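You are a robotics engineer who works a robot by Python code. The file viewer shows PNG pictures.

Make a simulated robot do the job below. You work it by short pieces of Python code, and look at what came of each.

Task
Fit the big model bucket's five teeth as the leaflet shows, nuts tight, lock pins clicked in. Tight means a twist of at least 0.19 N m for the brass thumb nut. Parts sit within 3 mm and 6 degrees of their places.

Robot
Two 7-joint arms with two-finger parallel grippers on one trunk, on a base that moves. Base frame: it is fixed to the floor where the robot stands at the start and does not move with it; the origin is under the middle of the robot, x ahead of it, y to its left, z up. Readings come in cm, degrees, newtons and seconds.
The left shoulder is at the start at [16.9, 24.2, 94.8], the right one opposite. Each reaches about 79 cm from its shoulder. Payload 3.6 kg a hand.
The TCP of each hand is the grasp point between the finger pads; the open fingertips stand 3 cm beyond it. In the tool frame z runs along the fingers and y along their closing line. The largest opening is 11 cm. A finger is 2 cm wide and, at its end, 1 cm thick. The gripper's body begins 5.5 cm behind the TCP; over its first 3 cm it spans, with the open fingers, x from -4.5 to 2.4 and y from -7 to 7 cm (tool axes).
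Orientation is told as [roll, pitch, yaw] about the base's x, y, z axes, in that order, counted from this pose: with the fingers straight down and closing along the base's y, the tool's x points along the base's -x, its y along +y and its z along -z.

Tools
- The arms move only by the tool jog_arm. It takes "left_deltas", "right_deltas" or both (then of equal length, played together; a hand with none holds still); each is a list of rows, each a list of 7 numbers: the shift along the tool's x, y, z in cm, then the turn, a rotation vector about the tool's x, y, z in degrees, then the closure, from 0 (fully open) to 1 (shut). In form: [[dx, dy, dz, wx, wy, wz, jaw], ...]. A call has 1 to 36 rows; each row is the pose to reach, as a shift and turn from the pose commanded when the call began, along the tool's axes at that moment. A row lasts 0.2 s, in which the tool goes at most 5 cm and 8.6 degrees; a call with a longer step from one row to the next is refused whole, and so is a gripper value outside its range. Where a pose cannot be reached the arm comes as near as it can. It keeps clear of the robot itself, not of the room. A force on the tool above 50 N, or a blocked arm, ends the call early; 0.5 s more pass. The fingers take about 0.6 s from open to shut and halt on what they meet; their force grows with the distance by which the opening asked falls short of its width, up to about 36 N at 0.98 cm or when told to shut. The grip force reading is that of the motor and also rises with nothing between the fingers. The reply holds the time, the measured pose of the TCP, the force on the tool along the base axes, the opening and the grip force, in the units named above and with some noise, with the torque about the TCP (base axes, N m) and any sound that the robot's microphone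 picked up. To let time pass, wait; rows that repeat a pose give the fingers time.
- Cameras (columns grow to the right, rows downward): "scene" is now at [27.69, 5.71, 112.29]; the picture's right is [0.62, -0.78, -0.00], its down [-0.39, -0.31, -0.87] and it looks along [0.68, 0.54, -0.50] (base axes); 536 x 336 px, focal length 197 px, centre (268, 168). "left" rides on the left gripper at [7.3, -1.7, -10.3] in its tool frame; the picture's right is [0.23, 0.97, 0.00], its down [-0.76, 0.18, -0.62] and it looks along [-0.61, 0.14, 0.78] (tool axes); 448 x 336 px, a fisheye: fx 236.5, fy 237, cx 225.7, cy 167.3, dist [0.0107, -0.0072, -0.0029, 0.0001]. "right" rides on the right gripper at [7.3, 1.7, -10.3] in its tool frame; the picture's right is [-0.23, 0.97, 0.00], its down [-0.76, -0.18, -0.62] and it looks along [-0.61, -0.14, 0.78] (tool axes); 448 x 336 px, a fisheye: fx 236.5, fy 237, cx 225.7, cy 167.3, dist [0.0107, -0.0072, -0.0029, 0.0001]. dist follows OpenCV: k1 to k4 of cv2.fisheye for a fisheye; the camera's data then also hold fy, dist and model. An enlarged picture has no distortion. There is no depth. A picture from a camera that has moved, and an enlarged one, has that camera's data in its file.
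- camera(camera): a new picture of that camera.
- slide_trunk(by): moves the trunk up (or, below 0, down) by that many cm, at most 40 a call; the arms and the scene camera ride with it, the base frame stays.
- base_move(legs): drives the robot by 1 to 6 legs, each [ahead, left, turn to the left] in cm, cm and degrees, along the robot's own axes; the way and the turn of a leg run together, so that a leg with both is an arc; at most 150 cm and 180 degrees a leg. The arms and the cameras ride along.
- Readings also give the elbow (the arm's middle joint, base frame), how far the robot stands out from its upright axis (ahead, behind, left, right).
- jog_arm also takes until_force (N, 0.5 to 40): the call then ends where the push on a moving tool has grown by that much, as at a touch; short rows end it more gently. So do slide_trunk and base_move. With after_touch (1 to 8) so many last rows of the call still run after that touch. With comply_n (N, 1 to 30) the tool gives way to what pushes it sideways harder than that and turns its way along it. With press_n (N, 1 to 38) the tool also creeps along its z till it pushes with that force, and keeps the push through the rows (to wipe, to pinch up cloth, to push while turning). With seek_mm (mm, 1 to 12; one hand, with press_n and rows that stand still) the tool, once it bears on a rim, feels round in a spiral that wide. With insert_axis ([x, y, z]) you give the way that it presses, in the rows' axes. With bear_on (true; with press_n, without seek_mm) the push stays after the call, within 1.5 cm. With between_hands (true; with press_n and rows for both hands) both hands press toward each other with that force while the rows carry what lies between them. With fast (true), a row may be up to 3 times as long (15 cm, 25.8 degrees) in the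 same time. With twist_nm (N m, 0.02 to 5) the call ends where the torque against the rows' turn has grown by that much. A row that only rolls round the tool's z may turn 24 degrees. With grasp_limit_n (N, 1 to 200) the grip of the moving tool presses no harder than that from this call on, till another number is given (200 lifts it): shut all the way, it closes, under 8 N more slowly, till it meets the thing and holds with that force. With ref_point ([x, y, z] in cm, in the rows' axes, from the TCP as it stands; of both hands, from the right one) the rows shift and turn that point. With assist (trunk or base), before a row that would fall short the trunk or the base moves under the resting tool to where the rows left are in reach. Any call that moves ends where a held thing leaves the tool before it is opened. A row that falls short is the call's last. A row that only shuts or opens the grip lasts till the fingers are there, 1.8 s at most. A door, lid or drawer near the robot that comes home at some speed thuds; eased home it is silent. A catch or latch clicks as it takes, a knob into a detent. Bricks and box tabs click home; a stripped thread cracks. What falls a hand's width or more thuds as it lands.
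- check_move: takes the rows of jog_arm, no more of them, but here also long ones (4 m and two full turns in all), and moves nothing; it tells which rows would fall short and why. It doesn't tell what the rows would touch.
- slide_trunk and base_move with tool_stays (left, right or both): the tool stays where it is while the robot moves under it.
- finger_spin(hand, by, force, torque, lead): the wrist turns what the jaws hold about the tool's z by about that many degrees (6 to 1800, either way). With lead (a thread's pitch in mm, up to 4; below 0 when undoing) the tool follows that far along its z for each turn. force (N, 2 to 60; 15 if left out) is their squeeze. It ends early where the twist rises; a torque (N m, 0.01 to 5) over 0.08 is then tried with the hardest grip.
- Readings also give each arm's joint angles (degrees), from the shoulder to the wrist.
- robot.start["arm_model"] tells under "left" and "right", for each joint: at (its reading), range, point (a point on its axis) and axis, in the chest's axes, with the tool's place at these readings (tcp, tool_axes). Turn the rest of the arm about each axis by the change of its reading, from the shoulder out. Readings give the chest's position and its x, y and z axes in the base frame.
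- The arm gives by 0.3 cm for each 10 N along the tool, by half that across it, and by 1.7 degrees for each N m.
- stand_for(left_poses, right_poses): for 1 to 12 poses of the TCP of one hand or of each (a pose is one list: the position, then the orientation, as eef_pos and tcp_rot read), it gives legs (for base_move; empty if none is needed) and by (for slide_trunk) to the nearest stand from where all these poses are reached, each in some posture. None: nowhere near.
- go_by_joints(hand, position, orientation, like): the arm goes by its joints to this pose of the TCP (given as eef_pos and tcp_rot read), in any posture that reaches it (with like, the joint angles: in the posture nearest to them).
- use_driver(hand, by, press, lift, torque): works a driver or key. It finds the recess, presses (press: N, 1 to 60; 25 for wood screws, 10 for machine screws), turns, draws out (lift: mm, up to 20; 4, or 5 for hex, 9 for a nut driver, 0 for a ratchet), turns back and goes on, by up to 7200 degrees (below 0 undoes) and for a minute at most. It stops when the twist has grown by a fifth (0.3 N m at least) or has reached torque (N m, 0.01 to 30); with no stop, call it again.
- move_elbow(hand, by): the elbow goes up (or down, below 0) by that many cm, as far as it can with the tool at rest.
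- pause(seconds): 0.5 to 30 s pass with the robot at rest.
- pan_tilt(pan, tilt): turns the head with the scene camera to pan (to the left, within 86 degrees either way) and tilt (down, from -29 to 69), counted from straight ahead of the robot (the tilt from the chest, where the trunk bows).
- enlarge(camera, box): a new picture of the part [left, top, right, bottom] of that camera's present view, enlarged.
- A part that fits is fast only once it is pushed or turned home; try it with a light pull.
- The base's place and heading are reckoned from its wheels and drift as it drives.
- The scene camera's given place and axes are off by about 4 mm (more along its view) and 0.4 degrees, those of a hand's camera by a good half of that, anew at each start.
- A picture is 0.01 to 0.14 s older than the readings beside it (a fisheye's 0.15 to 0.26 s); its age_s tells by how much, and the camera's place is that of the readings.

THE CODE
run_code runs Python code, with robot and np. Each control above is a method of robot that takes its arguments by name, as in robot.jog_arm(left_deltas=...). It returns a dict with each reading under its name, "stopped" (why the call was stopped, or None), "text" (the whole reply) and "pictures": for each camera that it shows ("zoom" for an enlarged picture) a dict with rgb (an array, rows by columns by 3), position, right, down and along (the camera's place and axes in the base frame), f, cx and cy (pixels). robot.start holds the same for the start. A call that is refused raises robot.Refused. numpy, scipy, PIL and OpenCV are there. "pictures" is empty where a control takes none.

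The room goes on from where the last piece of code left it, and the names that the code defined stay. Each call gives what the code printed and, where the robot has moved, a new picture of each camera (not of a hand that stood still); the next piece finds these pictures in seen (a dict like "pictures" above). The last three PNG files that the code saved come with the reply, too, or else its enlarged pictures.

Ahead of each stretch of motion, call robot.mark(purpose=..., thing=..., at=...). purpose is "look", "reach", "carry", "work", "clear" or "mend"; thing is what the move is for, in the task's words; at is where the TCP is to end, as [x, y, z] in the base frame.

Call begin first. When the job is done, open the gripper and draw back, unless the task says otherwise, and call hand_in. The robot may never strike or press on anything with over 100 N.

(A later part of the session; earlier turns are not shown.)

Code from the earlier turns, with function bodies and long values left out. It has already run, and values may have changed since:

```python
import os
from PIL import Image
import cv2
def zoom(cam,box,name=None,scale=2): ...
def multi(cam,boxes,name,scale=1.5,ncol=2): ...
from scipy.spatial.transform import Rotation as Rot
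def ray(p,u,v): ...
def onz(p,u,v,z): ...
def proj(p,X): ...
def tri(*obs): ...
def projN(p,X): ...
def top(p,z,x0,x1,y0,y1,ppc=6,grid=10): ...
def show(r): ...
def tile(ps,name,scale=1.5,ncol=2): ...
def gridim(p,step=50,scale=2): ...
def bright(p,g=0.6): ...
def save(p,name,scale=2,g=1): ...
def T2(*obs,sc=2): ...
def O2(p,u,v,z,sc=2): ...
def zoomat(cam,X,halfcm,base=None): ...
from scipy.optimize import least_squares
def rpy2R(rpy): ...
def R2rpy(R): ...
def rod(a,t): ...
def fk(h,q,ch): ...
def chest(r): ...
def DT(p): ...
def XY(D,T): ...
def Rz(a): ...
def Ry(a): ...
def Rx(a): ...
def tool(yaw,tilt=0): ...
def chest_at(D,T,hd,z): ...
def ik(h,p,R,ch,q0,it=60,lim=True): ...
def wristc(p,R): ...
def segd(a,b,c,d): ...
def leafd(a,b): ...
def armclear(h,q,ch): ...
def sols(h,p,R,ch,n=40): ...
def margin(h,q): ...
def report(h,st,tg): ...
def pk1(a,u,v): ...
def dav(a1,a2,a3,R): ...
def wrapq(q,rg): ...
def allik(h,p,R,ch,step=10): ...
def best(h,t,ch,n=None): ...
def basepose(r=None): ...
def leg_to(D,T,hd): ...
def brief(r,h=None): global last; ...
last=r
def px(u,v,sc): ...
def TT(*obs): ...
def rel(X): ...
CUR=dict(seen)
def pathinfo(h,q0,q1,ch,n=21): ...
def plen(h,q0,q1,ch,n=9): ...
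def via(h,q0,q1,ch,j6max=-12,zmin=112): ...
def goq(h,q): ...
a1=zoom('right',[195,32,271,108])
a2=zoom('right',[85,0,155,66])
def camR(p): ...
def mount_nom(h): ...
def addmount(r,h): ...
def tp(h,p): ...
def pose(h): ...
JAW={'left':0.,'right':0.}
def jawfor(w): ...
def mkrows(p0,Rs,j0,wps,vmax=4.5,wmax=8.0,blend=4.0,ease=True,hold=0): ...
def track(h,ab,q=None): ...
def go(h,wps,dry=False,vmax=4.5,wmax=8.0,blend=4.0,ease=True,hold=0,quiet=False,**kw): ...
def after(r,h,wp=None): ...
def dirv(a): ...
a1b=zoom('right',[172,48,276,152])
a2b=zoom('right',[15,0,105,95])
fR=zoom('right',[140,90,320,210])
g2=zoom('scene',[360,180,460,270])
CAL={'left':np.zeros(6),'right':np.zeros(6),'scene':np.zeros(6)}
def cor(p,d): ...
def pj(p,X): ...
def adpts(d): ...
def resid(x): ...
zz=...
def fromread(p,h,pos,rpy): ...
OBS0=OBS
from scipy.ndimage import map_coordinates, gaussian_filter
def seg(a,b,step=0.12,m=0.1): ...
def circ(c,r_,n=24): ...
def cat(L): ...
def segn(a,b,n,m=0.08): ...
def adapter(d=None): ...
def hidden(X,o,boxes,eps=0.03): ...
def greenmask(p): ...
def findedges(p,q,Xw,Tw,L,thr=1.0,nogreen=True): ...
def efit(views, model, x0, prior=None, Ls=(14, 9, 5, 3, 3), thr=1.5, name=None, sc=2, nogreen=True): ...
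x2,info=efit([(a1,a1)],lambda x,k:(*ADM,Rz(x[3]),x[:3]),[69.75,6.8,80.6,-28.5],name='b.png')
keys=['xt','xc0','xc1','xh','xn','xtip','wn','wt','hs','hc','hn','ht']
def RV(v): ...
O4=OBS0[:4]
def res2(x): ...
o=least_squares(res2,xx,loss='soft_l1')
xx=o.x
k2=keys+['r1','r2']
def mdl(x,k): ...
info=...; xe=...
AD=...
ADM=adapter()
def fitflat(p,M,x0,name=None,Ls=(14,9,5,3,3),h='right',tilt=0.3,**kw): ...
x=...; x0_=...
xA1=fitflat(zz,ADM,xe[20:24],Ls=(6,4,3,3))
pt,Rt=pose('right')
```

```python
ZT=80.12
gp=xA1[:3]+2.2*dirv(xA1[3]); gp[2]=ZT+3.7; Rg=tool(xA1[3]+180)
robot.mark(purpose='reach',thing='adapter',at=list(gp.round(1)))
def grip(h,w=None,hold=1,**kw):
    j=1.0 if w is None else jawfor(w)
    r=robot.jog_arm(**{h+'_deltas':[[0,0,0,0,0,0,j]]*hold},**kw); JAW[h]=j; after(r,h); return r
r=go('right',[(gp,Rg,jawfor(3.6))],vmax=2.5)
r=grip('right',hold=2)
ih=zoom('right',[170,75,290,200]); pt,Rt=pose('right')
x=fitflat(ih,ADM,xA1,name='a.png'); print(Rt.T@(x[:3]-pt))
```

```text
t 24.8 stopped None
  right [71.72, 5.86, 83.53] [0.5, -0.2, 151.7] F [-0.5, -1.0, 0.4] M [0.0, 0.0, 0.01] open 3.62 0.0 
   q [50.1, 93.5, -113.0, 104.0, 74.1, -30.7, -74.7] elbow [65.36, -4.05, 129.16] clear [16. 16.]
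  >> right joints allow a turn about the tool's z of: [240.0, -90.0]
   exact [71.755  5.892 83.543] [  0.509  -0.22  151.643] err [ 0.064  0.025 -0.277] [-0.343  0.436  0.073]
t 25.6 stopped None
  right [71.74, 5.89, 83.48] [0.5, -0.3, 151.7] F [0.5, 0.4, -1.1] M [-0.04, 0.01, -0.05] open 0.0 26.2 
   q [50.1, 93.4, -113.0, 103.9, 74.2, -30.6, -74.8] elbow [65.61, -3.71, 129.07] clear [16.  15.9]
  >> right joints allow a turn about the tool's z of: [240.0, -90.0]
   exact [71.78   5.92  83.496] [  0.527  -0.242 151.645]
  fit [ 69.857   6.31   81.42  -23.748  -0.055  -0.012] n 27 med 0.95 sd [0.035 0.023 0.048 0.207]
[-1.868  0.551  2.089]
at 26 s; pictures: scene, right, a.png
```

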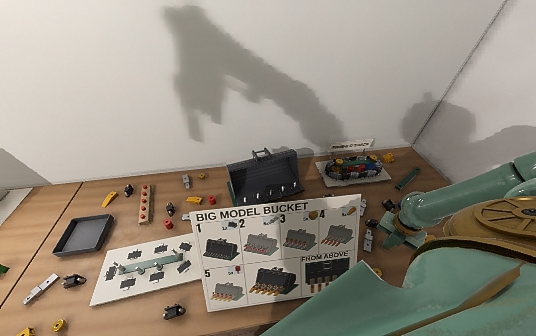

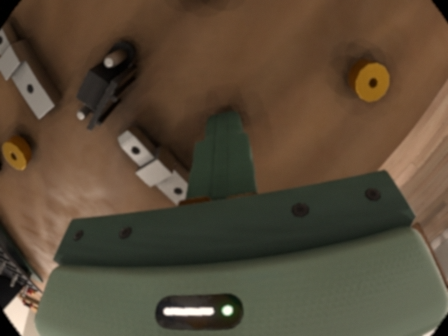

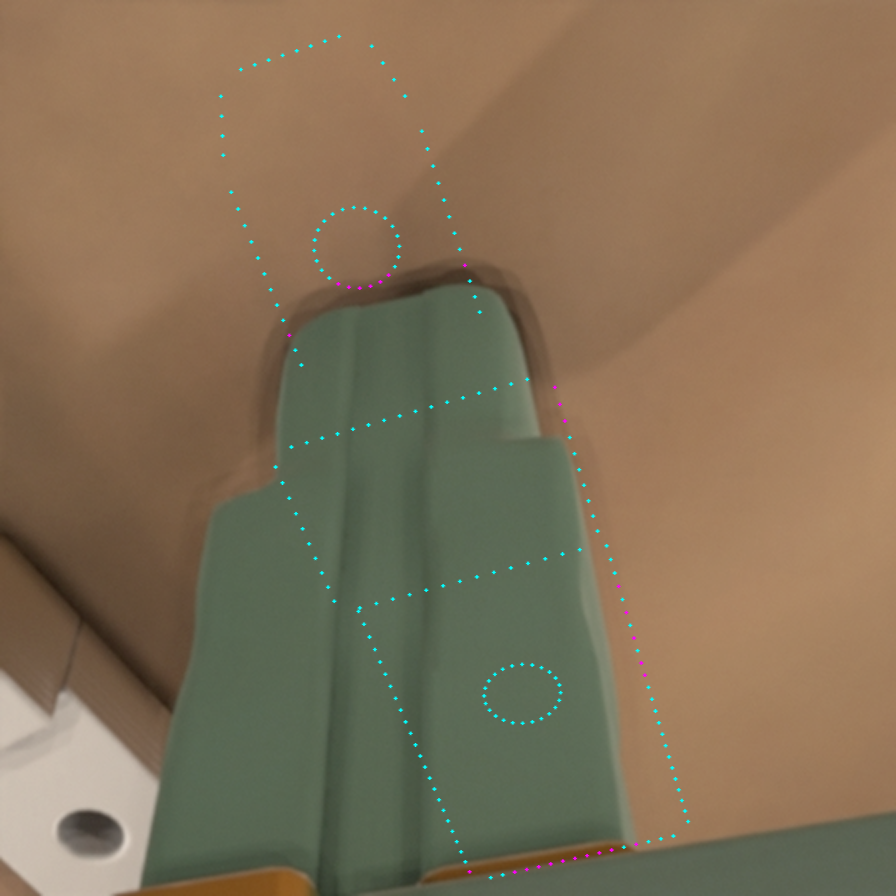

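```python
fs=sorted(os.listdir('pics')); print(fs[-14:])
rs=[f for f in fs if 'right' in f and f.endswith('.png')][-6:]
tile([np.array(Image.open('pics/'+f).convert('RGB')) for f in rs],'a.png',1.2,3); print(rs)
m1=zoom('right',[100,110,215,225]); save(m1,'b.png',2,0.8)
g3=zoom('scene',[345,200,425,270]); save(g3,'c.png',2,0.7)
print(r['text'])
```

```text
['125_right.json', '125_right.png', '127_right.json', '127_right.png', '128_zoom.json', '128_zoom.png', '129_right.json', '129_right.png', '130_left.json', '130_left.png', '130_right.json', '130_right.png', '130_scene.json', '130_scene.png']
['122_right.png', '123_right.png', '125_right.png', '127_right.png', '129_right.png', '130_right.png']
t: 25.6
left_eef_pos: [9.82, 94.72, 155.37]
left_tcp_rot: [-1.0, -6.4, 55.2]
left_wrist_force: [-0.6, -0.5, 0.5]
left_mean force: [-0.18, -0.11, 0.04]
left_ft_torque: [0.01, 0.0, -0.01]
left_opening: 11.0
left_gripper_force: 0.1
left_joint angles: [159.3, 16.6, 115.5, 31.0, -51.5, 165.0, 63.4]
left_elbow: [11.09, 70.51, 156.46]
right_eef_pos: [71.74, 5.89, 83.48]
right_tcp_rot: [0.5, -0.3, 151.7]
right_wrist_force: [0.5, 0.4, -1.1]
right_mean force: [0.17, -0.03, -0.18]
right_ft_torque: [-0.04, 0.01, -0.05]
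right_opening: 0.0
right_gripper_force: 26.2
right_joint angles: [50.1, 93.4, -113.0, 103.9, 74.2, -30.6, -74.8]
right_elbow: [65.61, -3.71, 129.07]
right joints allow a turn about the tool's z of: [240.0, -90.0]
trunk travel left (down, up): [-41.9, 34.4]
robot x, y, heading: [23.84, 33.07, 44.5]
stands out: [37.4, 31.6, 60.9, 63.0]
chest position: [25.27, 34.39, 130.56]
chest axes: [[0.7128, 0.6986, -0.0628], [-0.6999, 0.7142, 0.0001], [0.0449, 0.0439, 0.998]]
head pan, tilt: [-29.9, 44.9]
at 26 s; pictures: a.png, b.png, c.png
```

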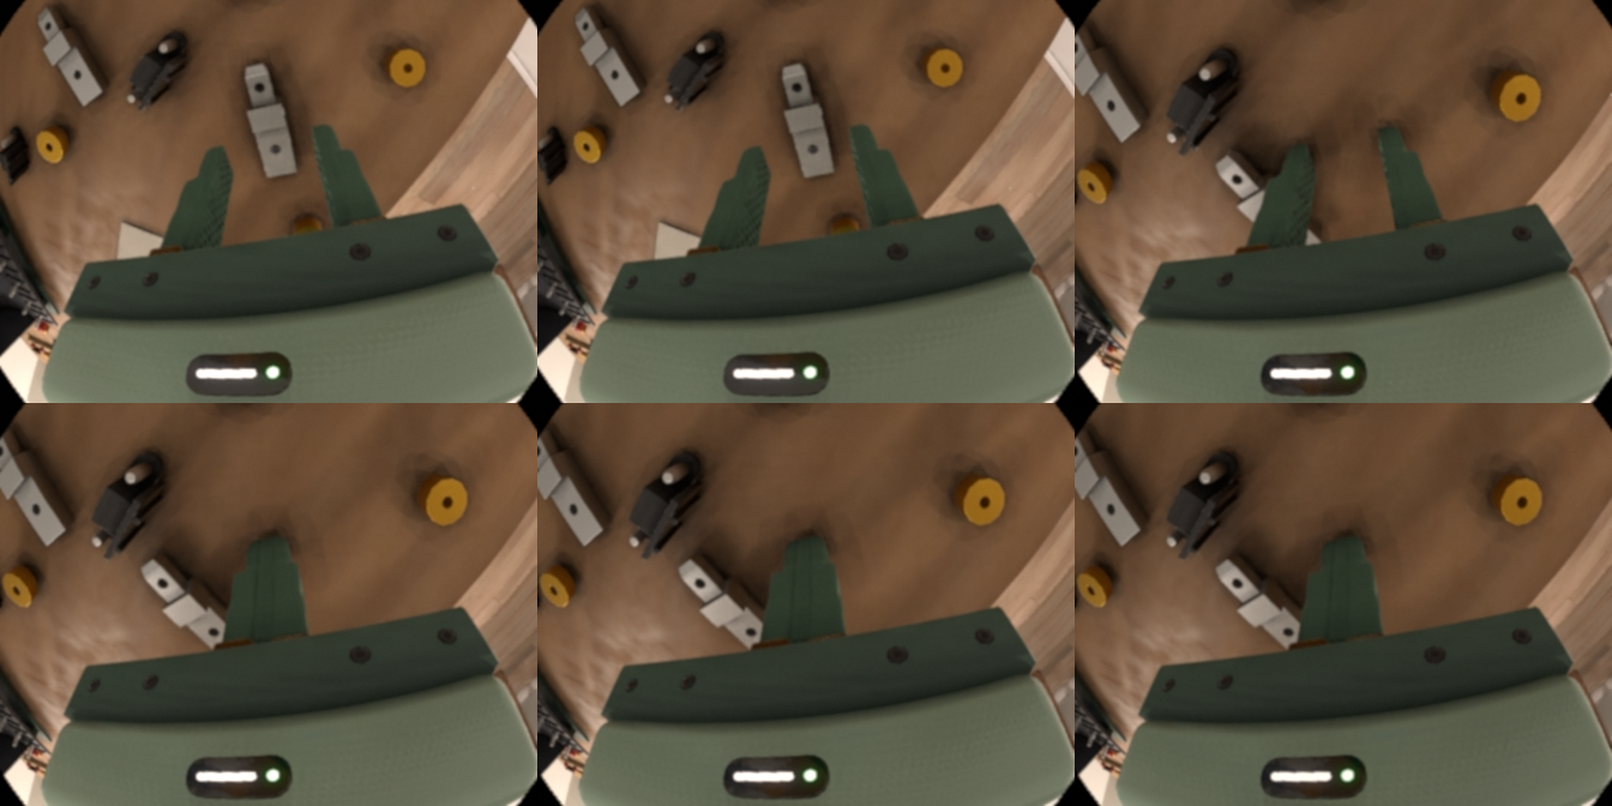

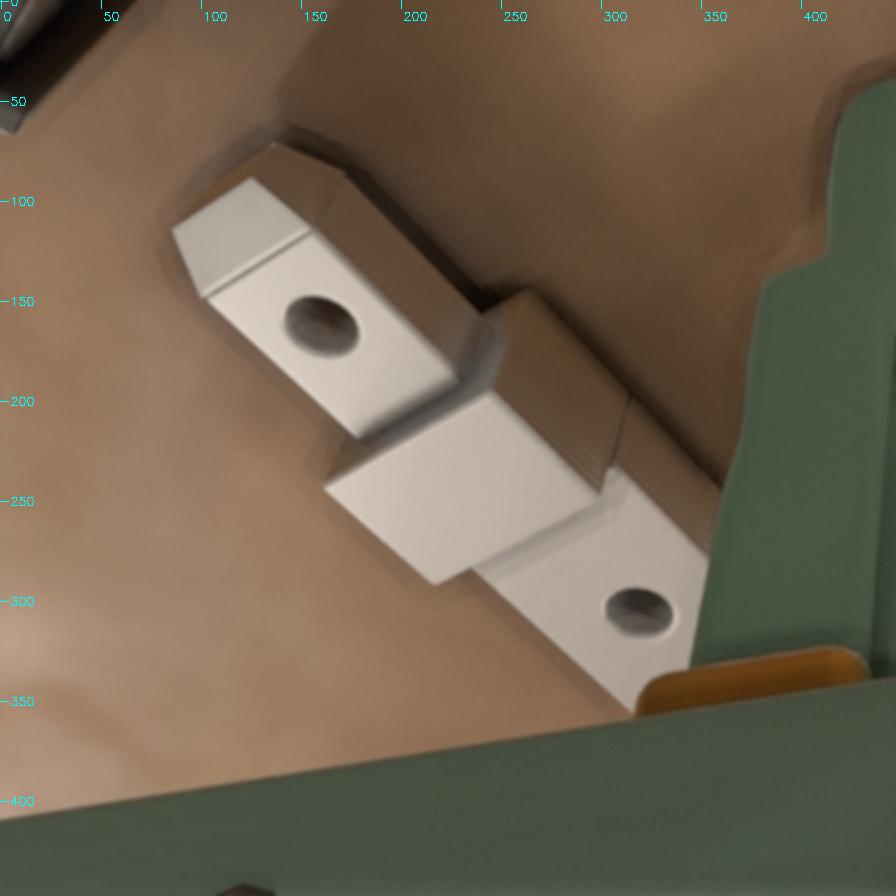

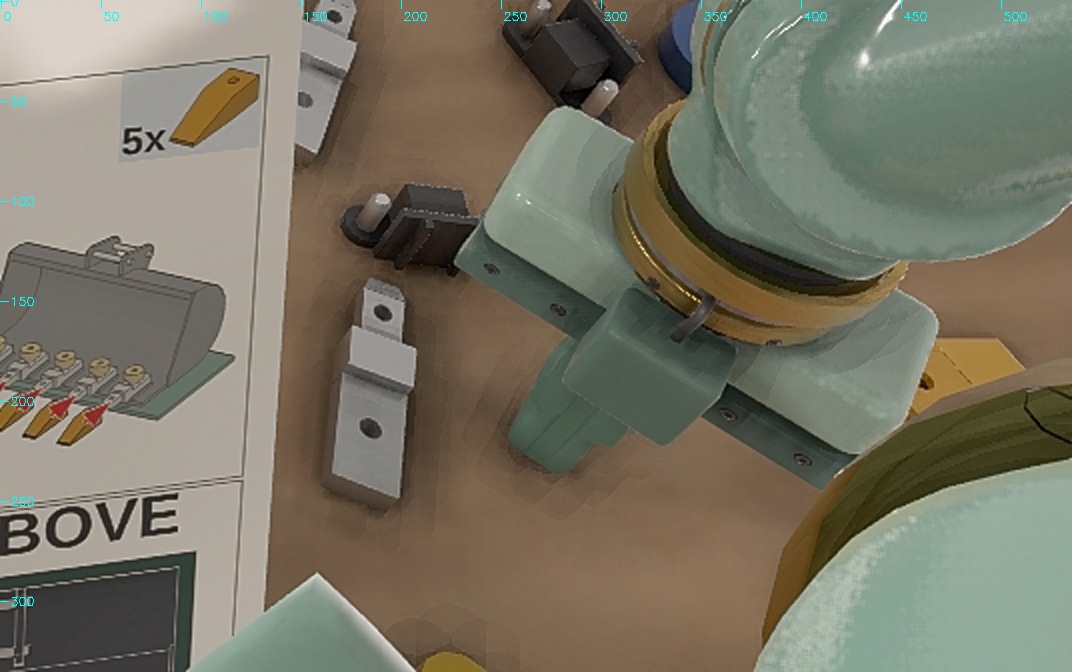

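```python
p0_,R0_=tp('right',zz)
rows,ab=mkrows(p0_,R0_,jawfor(4.5),[(gp,Rg,jawfor(3.6))],2.5,8.0,4.0,True,0)
for r_ in rows: print(r_)
print(p0_,gp,JAW)
pt,Rt=pose('right')
h1=O2(m1,639,612,ZT+1.2); h2=O2(m1,322,326,ZT+1.4); yaw=np.degrees(np.arctan2(*(h2-h1)[[1,0]])); print(h1,h2,np.linalg.norm(h2-h1),yaw)
xA1n=fitflat(m1,ADM,[h1[0],h1[1],ZT,yaw],name='a.png'); print('in tool',Rt.T@(xA1n[:3]-pt), DT(xA1n))
lk=zoom('right',[60,25,150,135]); nn=zoom('right',[335,48,405,118]); tile([lk,nn],'b.png',1.5)
```

```text
[0.057, -0.0173, 0.8953, -0.0597, -0.0144, 0.0298, 0.6064]
[0.1607, -0.0488, 2.5232, -0.1684, -0.0405, 0.084, 0.6346]
[0.2644, -0.0803, 4.151, -0.277, -0.0666, 0.1382, 0.6629]
[0.3007, -0.0913, 4.7208, -0.315, -0.0757, 0.1571, 0.6727]
[71.365  5.908 88.54 ] [71.691  5.866 83.82 ] {'left': 0.0, 'right': 1.0}
[70.592 11.667 81.32 ] [75.049 10.883 81.52 ] 4.529921290124897 -9.973021654780787
  fit [70.476 11.838 79.9   -9.87  -0.244  0.141] n 168 med 0.30 sd [0.012 0.019 0.019 0.175]
in tool [-3.942 -4.621  3.57 ] [ 13.207 -18.575]
at 26 s; pictures: a.png, b.png
```

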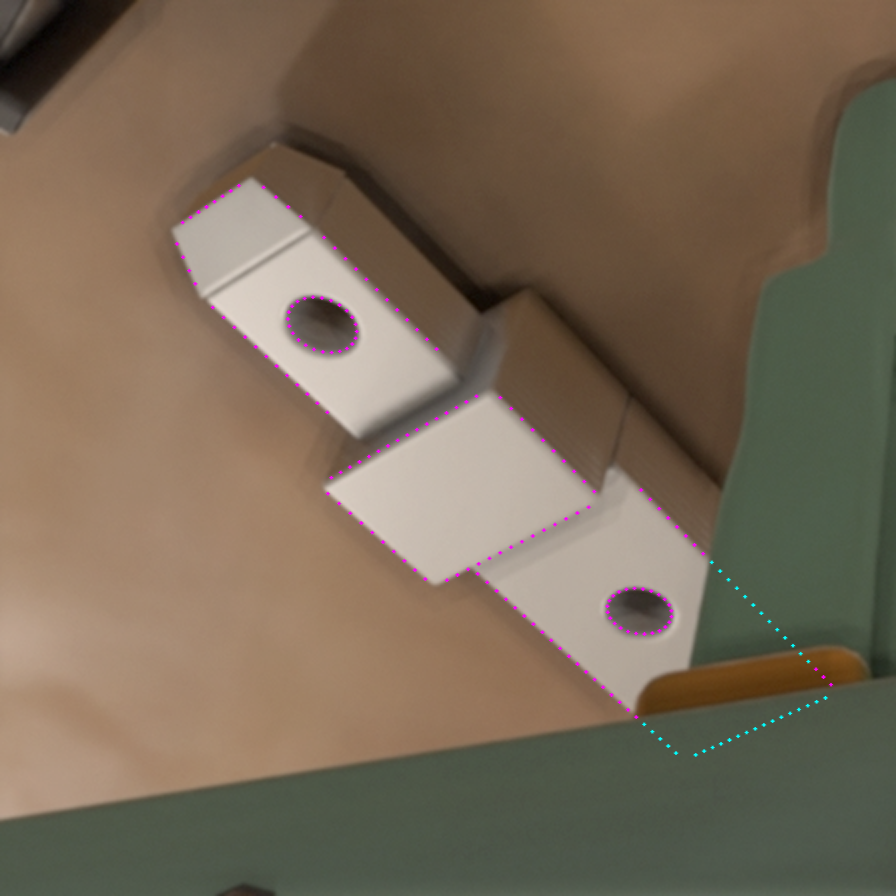

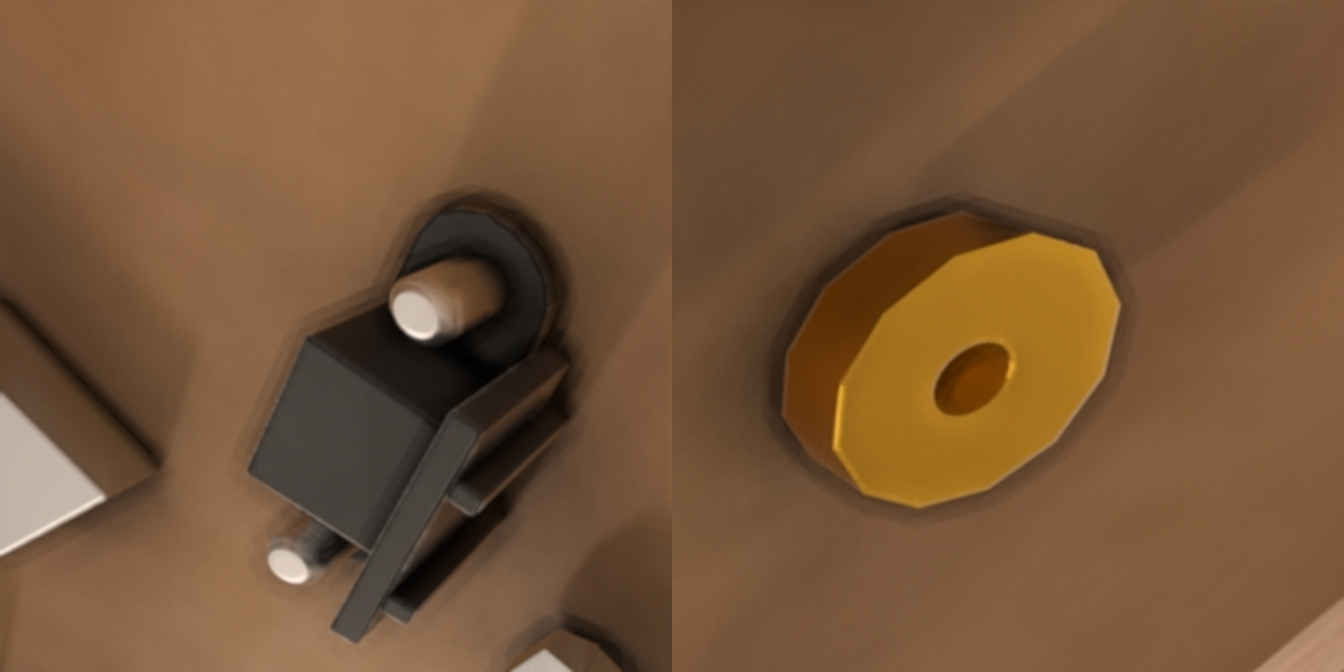

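```python
def settle(h,s_=0.5):
    global last
    r=robot.pause(seconds=s_); last=r; return pose(h)
def zat(h,X,half=4.8):
    p=CUR[h]; X=np.array(X,float); dist=np.linalg.norm(X-p['position']); uv=proj(p,X); hp=p['f']*half/dist
    H,W=p['rgb'].shape[:2]; b=[max(uv[0]-hp,0),max(uv[1]-hp,0),min(uv[0]+hp,W),min(uv[1]+hp,H)]
    q=robot.enlarge(camera=h,box=[int(round(v)) for v in b])['pictures']['zoom']; q['rd']=(last[h+'_eef_pos'],last[h+'_tcp_rot']) if h!='scene' else None; q['t']=last['t']; return q
xA=np.array([70.55,11.73,ZT,-9.9]); gp=xA[:3]+2.2*dirv(xA[3])
robot.mark(purpose='mend',thing='adapter',at=[gp[0],gp[1],83.8])
wp=[(pt+[0,0,4.0],Rt,jawfor(1.5)),([gp[0],gp[1],87.3],tool(xA[3]+180),jawfor(4.0))]
go('right',wp,dry=True,vmax=3)
r=go('right',wp,vmax=3,blend=2)
pt,Rt=settle('right')
v=zat('right',xA[:3]+1.9*dirv(xA[3])+[0,0,1.2]); xA=fitflat(v,ADM,xA,name='a.png'); print(Rt.T@(xA[:3]-pt))
```

```text
plan: rows 5 min clear [11.2 11.2] min margin 32 q end [  54.   95. -106.  112.   77.  -45.  -85.]
   every row is in reach
t 27.0 stopped None
  right [72.57, 11.43, 87.43] [0.1, 0.1, 170.2] F [0.3, 0.3, -0.4] M [0.03, -0.01, 0.03] open 3.99 0.0 
   q [56.4, 95.2, -108.2, 112.6, 76.6, -45.3, -84.9] elbow [65.04, -4.35, 129.48] clear [11.2 11.2]
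  >> right joints allow a turn about the tool's z of: [250.0, -80.0]
   exact [72.52  11.312 87.596] [  0.1    -0.071 170.198] err [-0.197 -0.039  0.296] [-0.086  0.087  0.098]
  fit [70.437 11.931 80.123 -9.856  0.066 -0.106] n 202 med 0.22 sd [0.014 0.008 0.022 0.063]
[-2.099 -0.119  7.406]
at 28 s; pictures: scene, right, a.png
```

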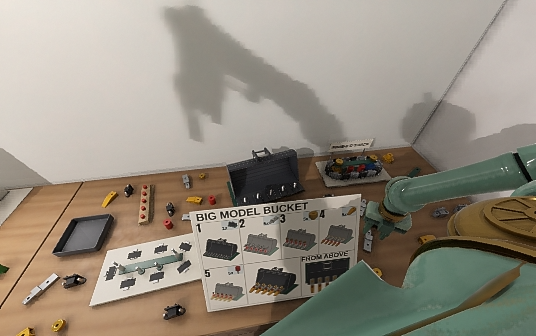

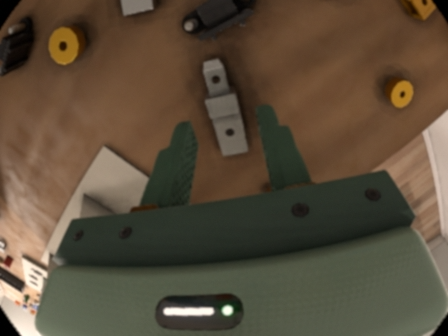

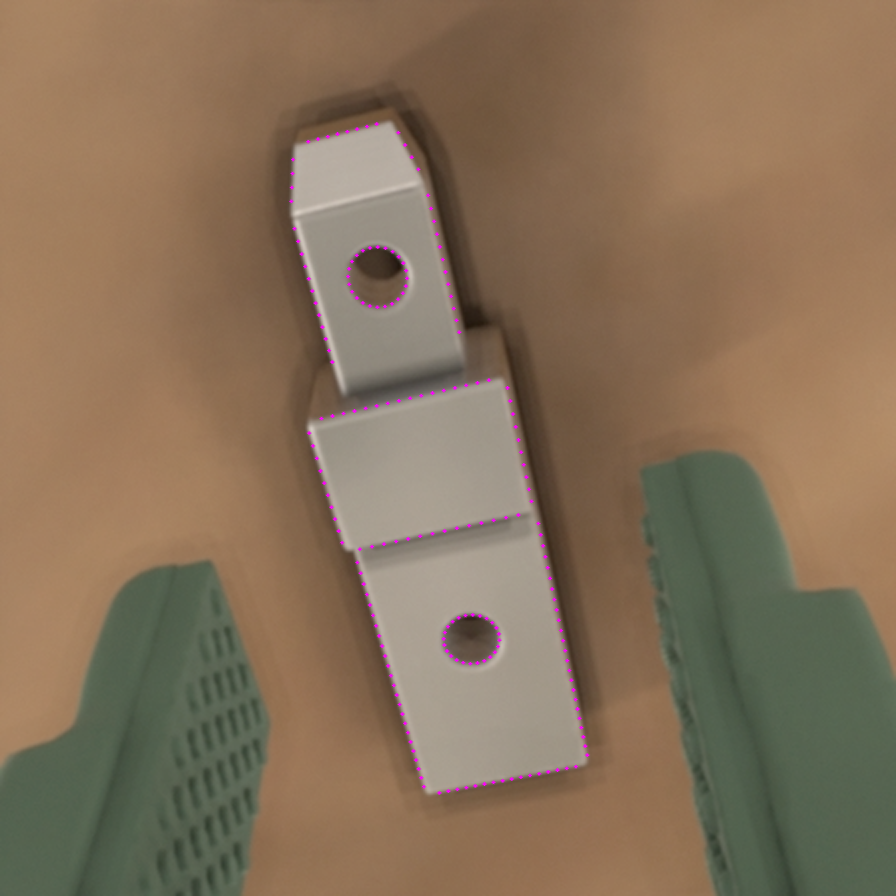

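```python
gp=xA[:3]+2.2*dirv(xA[3]); gp[2]=ZT+3.8; Rg=tool(xA[3]+180)
robot.mark(purpose='reach',thing='adapter',at=list(gp.round(1)))
r=go('right',[(gp,Rg)],vmax=2.0)
pt,Rt=pose('right')
v=zat('right',xA[:3]+1.9*dirv(xA[3])+[0,0,1.2]); x=fitflat(v,ADM,xA,name='a.png'); print(Rt.T@(x[:3]-pt))
if np.linalg.norm(x[:2]-xA[:2])<0.4:
    r=grip('right',hold=2); pt,Rt=pose('right')
    v=zat('right',xA[:3]+1.9*dirv(xA[3])+[0,0,1.2]); x=fitflat(v,ADM,x,name='b.png'); print(Rt.T@(x[:3]-pt))
```

```text
t 28.7 stopped None
  right [72.76, 11.62, 83.79] [0.2, 0.0, 170.1] F [-0.4, -0.5, 0.0] M [0.03, 0.01, 0.03] open 3.99 0.1 
   q [53.6, 89.1, -110.2, 106.5, 72.9, -39.5, -83.2] elbow [66.56, -2.52, 127.08] clear [11.1 11.1]
  >> right joints allow a turn about the tool's z of: [250.0, -90.0]
   exact [72.685 11.502 83.926] [  0.125   0.082 170.042] err [ 0.08  -0.052  0.006] [-0.137 -0.059 -0.102]
  fit [70.451 11.82  80.018 -9.847  0.103 -0.041] n 191 med 0.22 sd [0.015 0.008 0.019 0.064]
[-2.26   0.064  3.904]
t 29.5 stopped None
  right [72.58, 11.43, 83.77] [-0.1, 0.2, 170.0] F [0.1, -0.3, 0.5] M [-0.02, 0.0, -0.02] open 2.11 35.6 
   q [53.4, 89.3, -110.3, 106.6, 72.2, -38.9, -83.0] elbow [66.55, -2.62, 127.75] clear [11.2 11.2]
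  >> right joints allow a turn about the tool's z of: [250.0, -90.0]
   exact [72.711 11.523 83.923] [ -0.284   0.124 170.123]
  fit [70.458 11.857 80.064 -9.746  0.001  0.212] n 141 med 0.10 sd [0.015 0.009 0.02  0.069]
[-2.285  0.077  3.853]
at 30 s; pictures: scene, right, a.png, b.png
```

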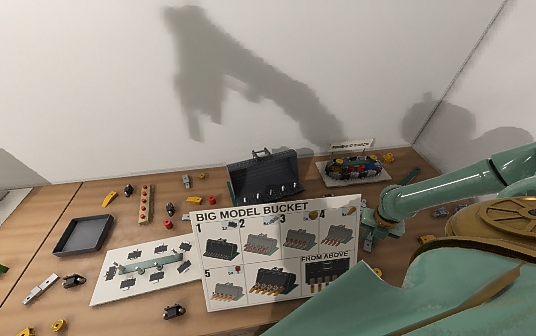

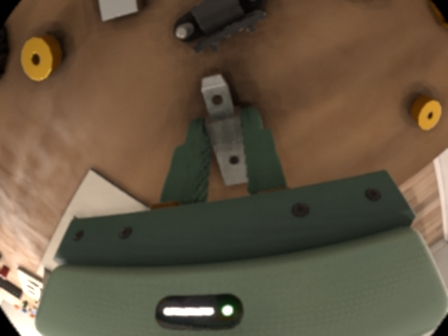

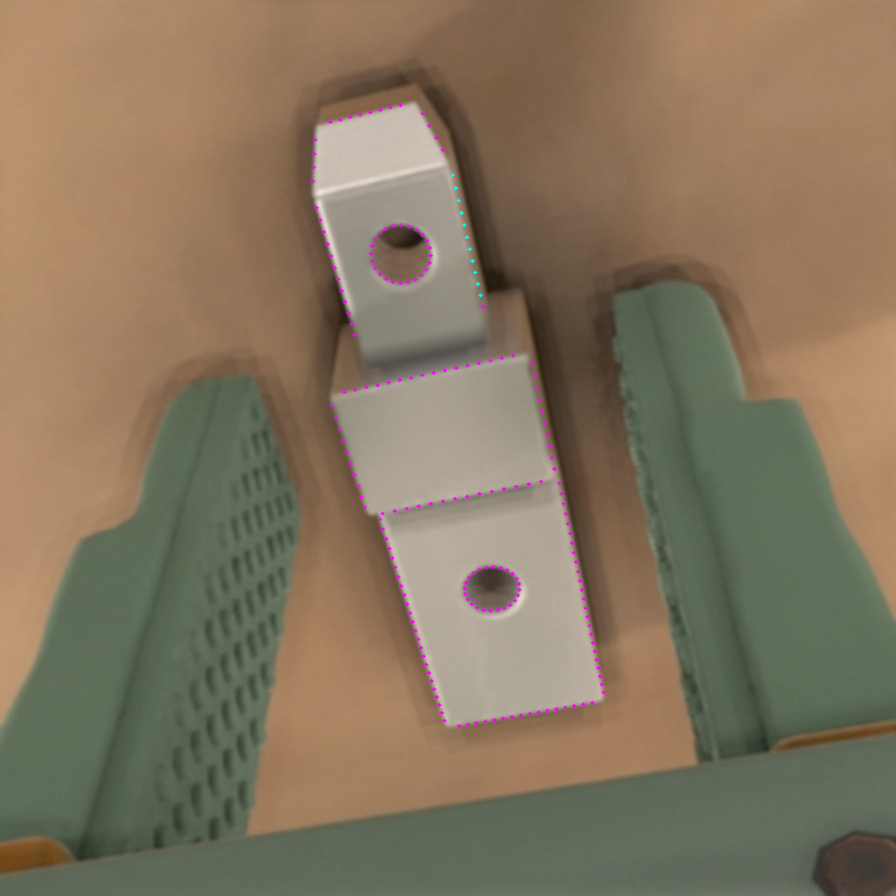

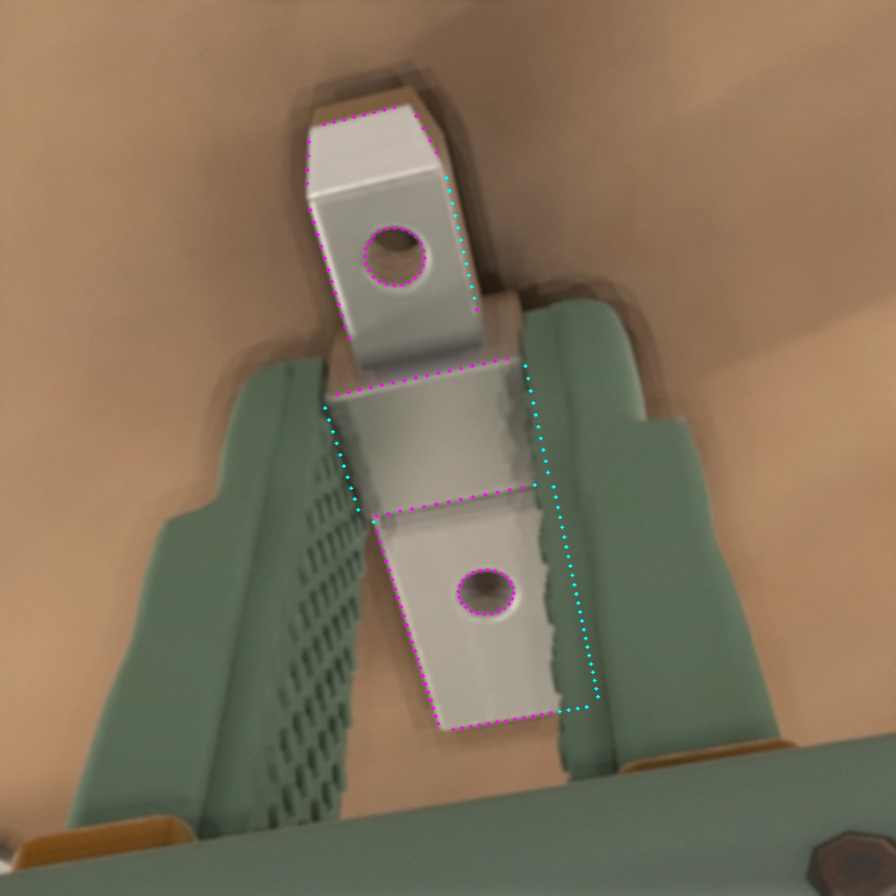

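```python
def P3(D,T,z): return np.r_[XY(D,T),z]
BY=35.0
st2=np.array([84.2,43.9,0]); hv=st2-2.28*dirv(BY); hv[2]=95
wp=[(pt+[0,0,7],Rt),(P3(31,-18,96),tool(105)),(P3(36,-3,96.5),tool(50)),(hv,tool(BY))]
rows=go('right',wp,dry=True,blend=6)
robot.mark(purpose='carry',thing='adapter',at=[hv[0],hv[1],87])
r=go('right',wp,blend=6)
pt,Rt=settle('right')
w1=zoom('right',[90,40,370,220]); save(w1,'a.png',3,0.6)
```

```text
plan: rows 20 min clear [11.1 10.7] min margin 29 q end [ 76.  52. -95.  84. 105. -84.  68.]
   every row is in reach
t 34.0 stopped None
  right [82.45, 42.3, 94.79] [0.2, -0.3, 35.1] F [-0.1, -0.4, -0.3] M [0.0, 0.0, 0.05] open 2.11 36.1 
   q [77.2, 52.1, -96.4, 84.1, 105.1, -82.5, 67.1] elbow [74.03, 16.52, 124.32] clear [16.3 19.1]
  >> right joints allow a turn about the tool's z of: [110.0, -240.0]
   exact [82.439 42.514 94.963] [ 0.105 -0.204 35.109] err [ 0.106 -0.078 -0.037] [ 0.204 -0.107  0.109]
at 34 s; pictures: scene, right, a.png
```

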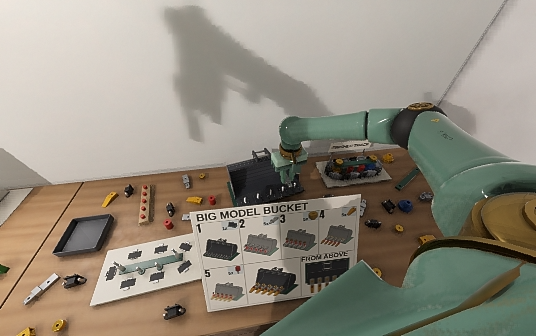

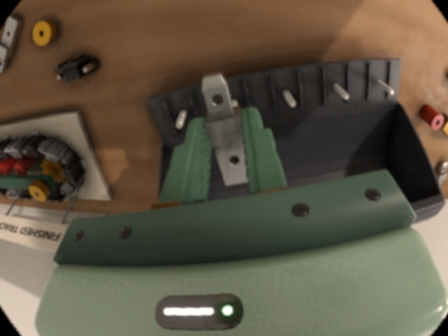

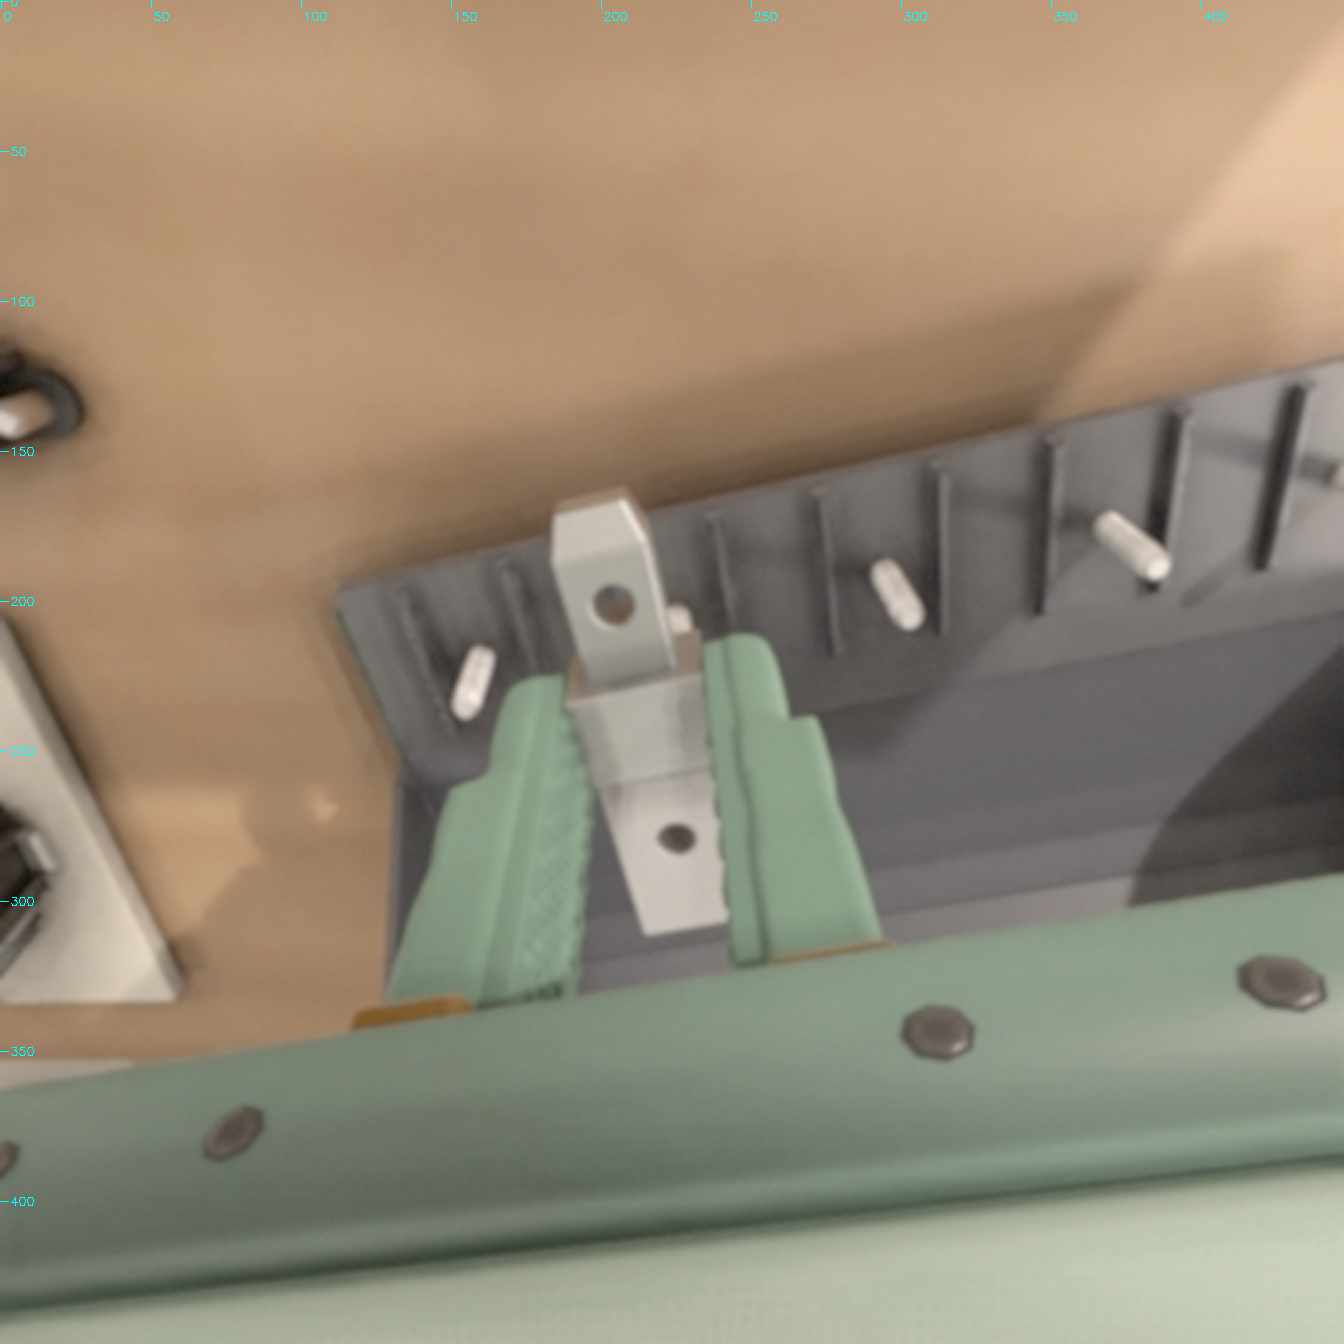

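```python
V1=[zoom('right',b) for b in ([140,80,210,150],[255,60,325,130],[305,55,375,125],[345,50,415,120])]
for i,(p,n) in enumerate(zip(V1[:2],'ab')): save(p,n+'.png',2,0.7)
tile([gridim(bright(p,.7)) for p in V1[2:]],'c.png',1)
vin=zoom('right',[170,70,290,190])
```

```text
at 34 s; pictures: a.png, b.png, c.png
```

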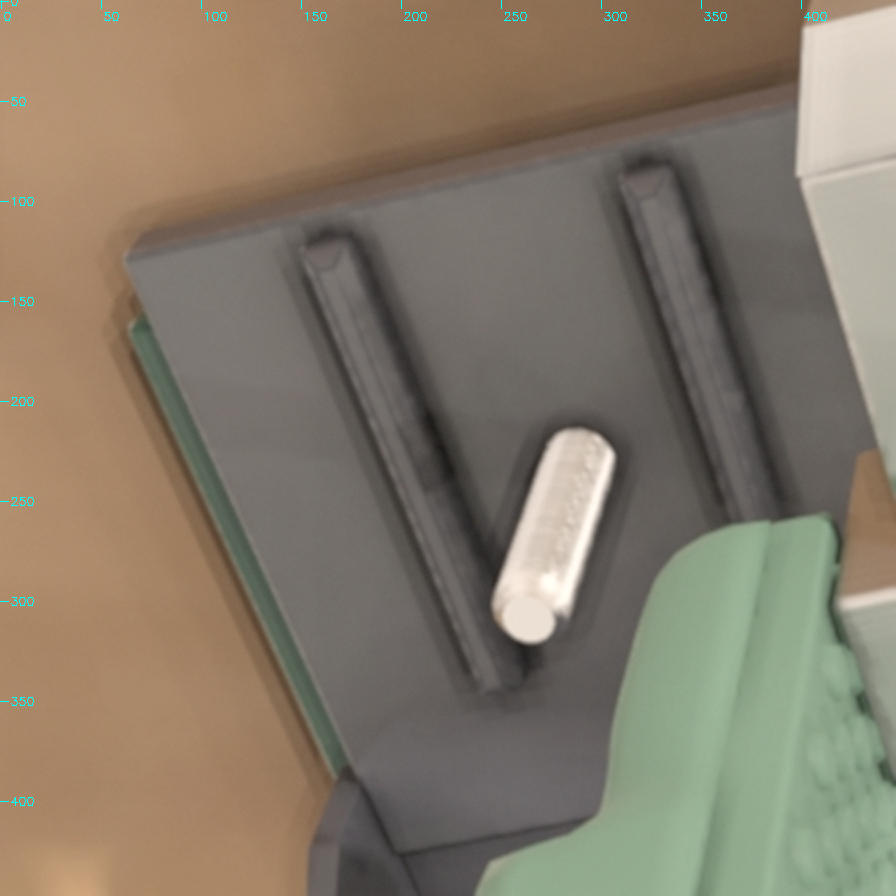

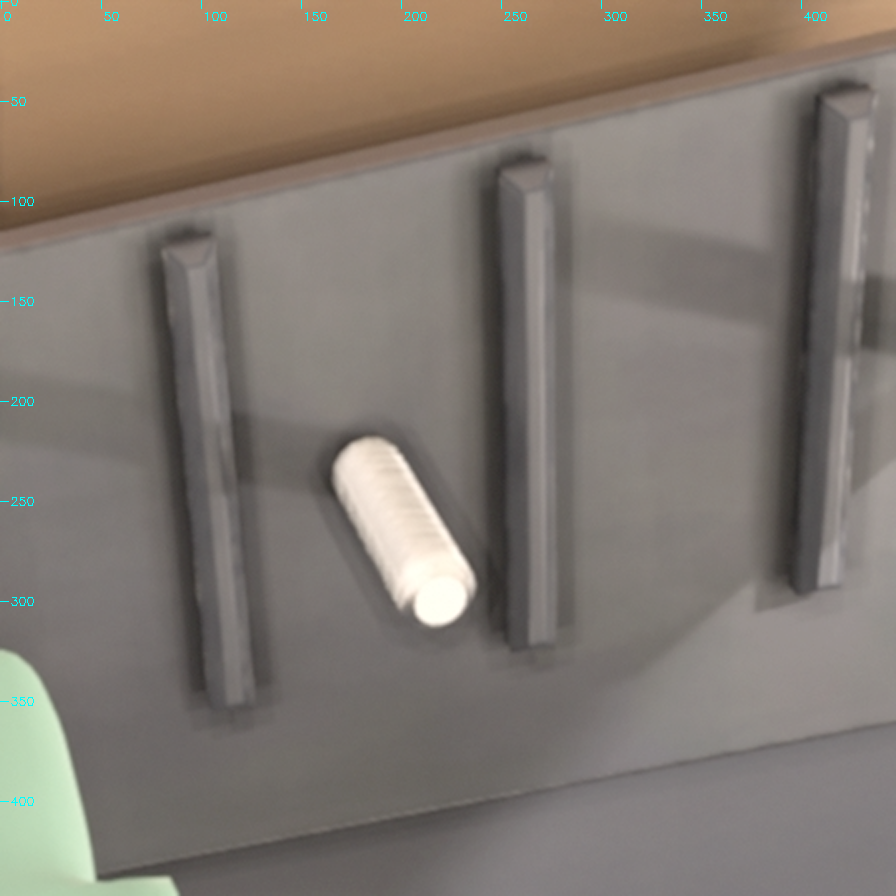

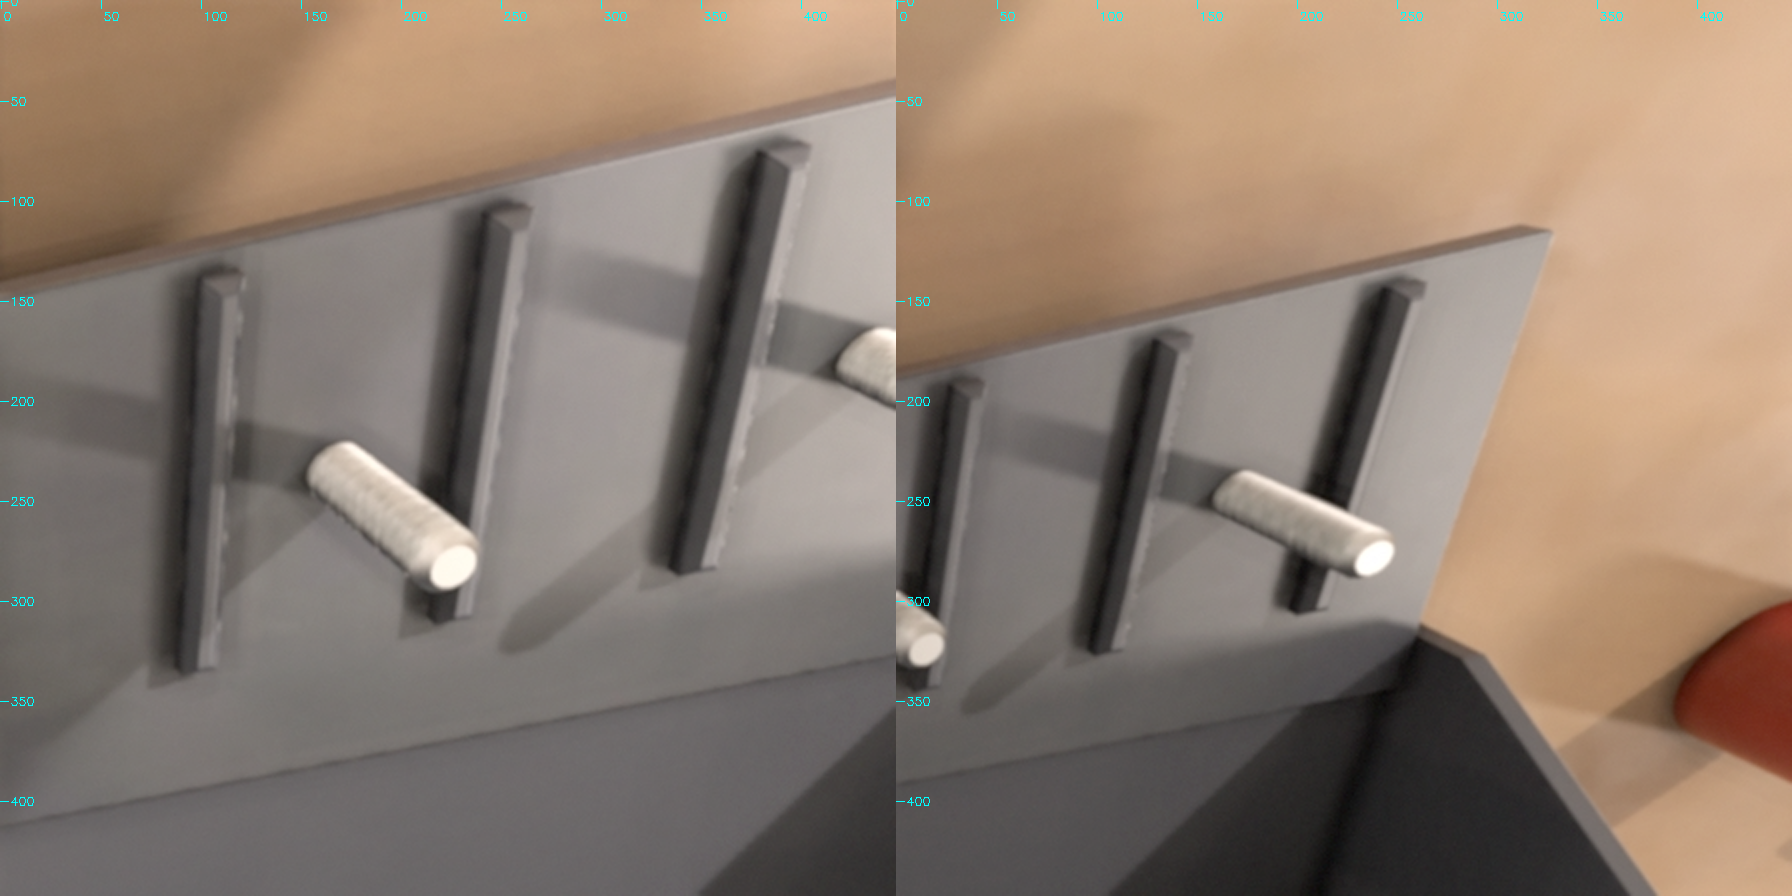

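```python
BO=[(V1[0],dict(t0=(529,619),f0=(580,461),lR=(124,260))),(V1[1],dict(t2=(440,600),f2=(367,470))),(V1[2],dict(t3=(453,567),f3=(336,471))),(V1[3],dict(t4=(479,558),f4=(344,494),lL=(657,234)))]
def bpts(H,xl,wl,pitch=5.2):
    d={'t%d'%k:(0,(k-2)*pitch,H) for k in range(5)}; d.update({'f%d'%k:(0,(k-2)*pitch,0) for k in range(5)}); d['lR']=(-xl,-wl,0); d['lL']=(-xl,wl,0); return d
def rb(x):
    P=bpts(*x[6:9]); R=RV([x[4],x[5],0])@Rz(x[3]); out=[]
    for p,o_ in BO: out.append((pj(p,np.array([P[n] for n in o_])@R.T+x[:3])-np.array([px(*o_[n],2) for n in o_])).ravel())
    return np.r_[np.concatenate(out),x[4:6]/0.3]
o=least_squares(rb,[81.2,48.2,83.3,35,0,0,2.8,2.6,13.4]); print(o.x,o.fun.round(1)); xb=o.x
BD=dict(H=2.8,xl=2.6,wl=13.4,r=0.3,rt=0.2,pitch=5.2,xb=3.2)
def bucket(c,ks,d=None,lip=True,zlo=0.0):
    g=type('g',(),dict(BD if d is None else d)); L=[]
    for k in ks:
        s_=np.array([0,(k-2)*g.pitch,0]); u=c-s_; u[2]=0; u/=np.linalg.norm(u); e=np.array([-u[1],u[0],0])
        for sg in (1,-1): L.append(segn(s_+sg*g.r*e+[0,0,zlo+.1],s_+sg*g.r*e+[0,0,g.H-.4],12,.02))
        if zlo==0:
            t=np.linspace(-1.2,1.2,9)[:,None]; L.append((s_+g.r*(np.cos(t)*u+np.sin(t)*e),-np.sin(t)*u+np.cos(t)*e))
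        t=np.linspace(-1.1,1.1,9)[:,None]; L.append((s_+[0,0,g.H]+g.rt*(-np.cos(t)*u+np.sin(t)*e),np.sin(t)*u+np.cos(t)*e))
    if lip:
        for sg in (1,-1): L.append(segn((-g.xl,sg*g.wl,0),(2.4,sg*g.wl,0),14,.05))
    return (*cat(L),[])
def bmodel(views,kss,free=False,lip=True,zlo=0.):
    def m(x,k):
        R=RV([x[4],x[5],0])@Rz(x[3]); d=dict(BD)
        if free: d.update(H=x[6],wl=x[7],r=x[8],rt=x[9])
        return (*bucket(R.T@(views[k][1]['position']-x[:3]),kss[k],d,lip,zlo),R,x[:3])
    return m
views=[(p,p) for p in V1]
xb2,info=efit(views,bmodel(views,[[0],[2],[3],[4]],True),np.r_[xb[:6],xb[6],xb[8],.3,.2],prior=lambda x:x[4:6]/0.2,Ls=(6,4,3,3),name='a.png',sc=1.5,thr=3); print(xb2,info)
INH=lambda x,pt,Rt: (Rt.T@(x[:3]-pt),R2rpy(Rt)[2]+180-x[3])
x0_=np.r_[pt+Rt@[-2.285,0.077,3.853],R2rpy(Rt)[2]+180]
xa=fitflat(vin,ADM,x0_,name='b.png',tilt=1.0); print(INH(xa,pt,Rt))
```

```text
[80.703 48.196 83.824 34.486  0.091  0.206  2.75   2.475 13.429] [-0.6 -0.4 -0.5 -0.1  0.6  0.3  0.4  0.   0.2  0.4  0.5 -0.1  0.4  0.3 -0.4 -0.1 -1.7  0.   0.6 -0.5  0.3  0.7]
[80.701 48.189 83.833 34.499  0.102  0.145  2.748 13.444  0.3    0.21 ] {'n': 176, 'med': 0.23532350771987412, 'sd': array([0.004, 0.003, 0.012, 0.024, 0.085, 0.112, 0.025, 0.012, 0.002, 0.012])}
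  fit [ 84.318  43.933  91.126 215.225   0.84   -0.114] n 151 med 0.15 sd [0.014 0.009 0.016 0.056]
(array([-2.303,  0.081,  3.885]), np.float64(-0.15916474554651927))
at 34 s; pictures: a.png, b.png
```

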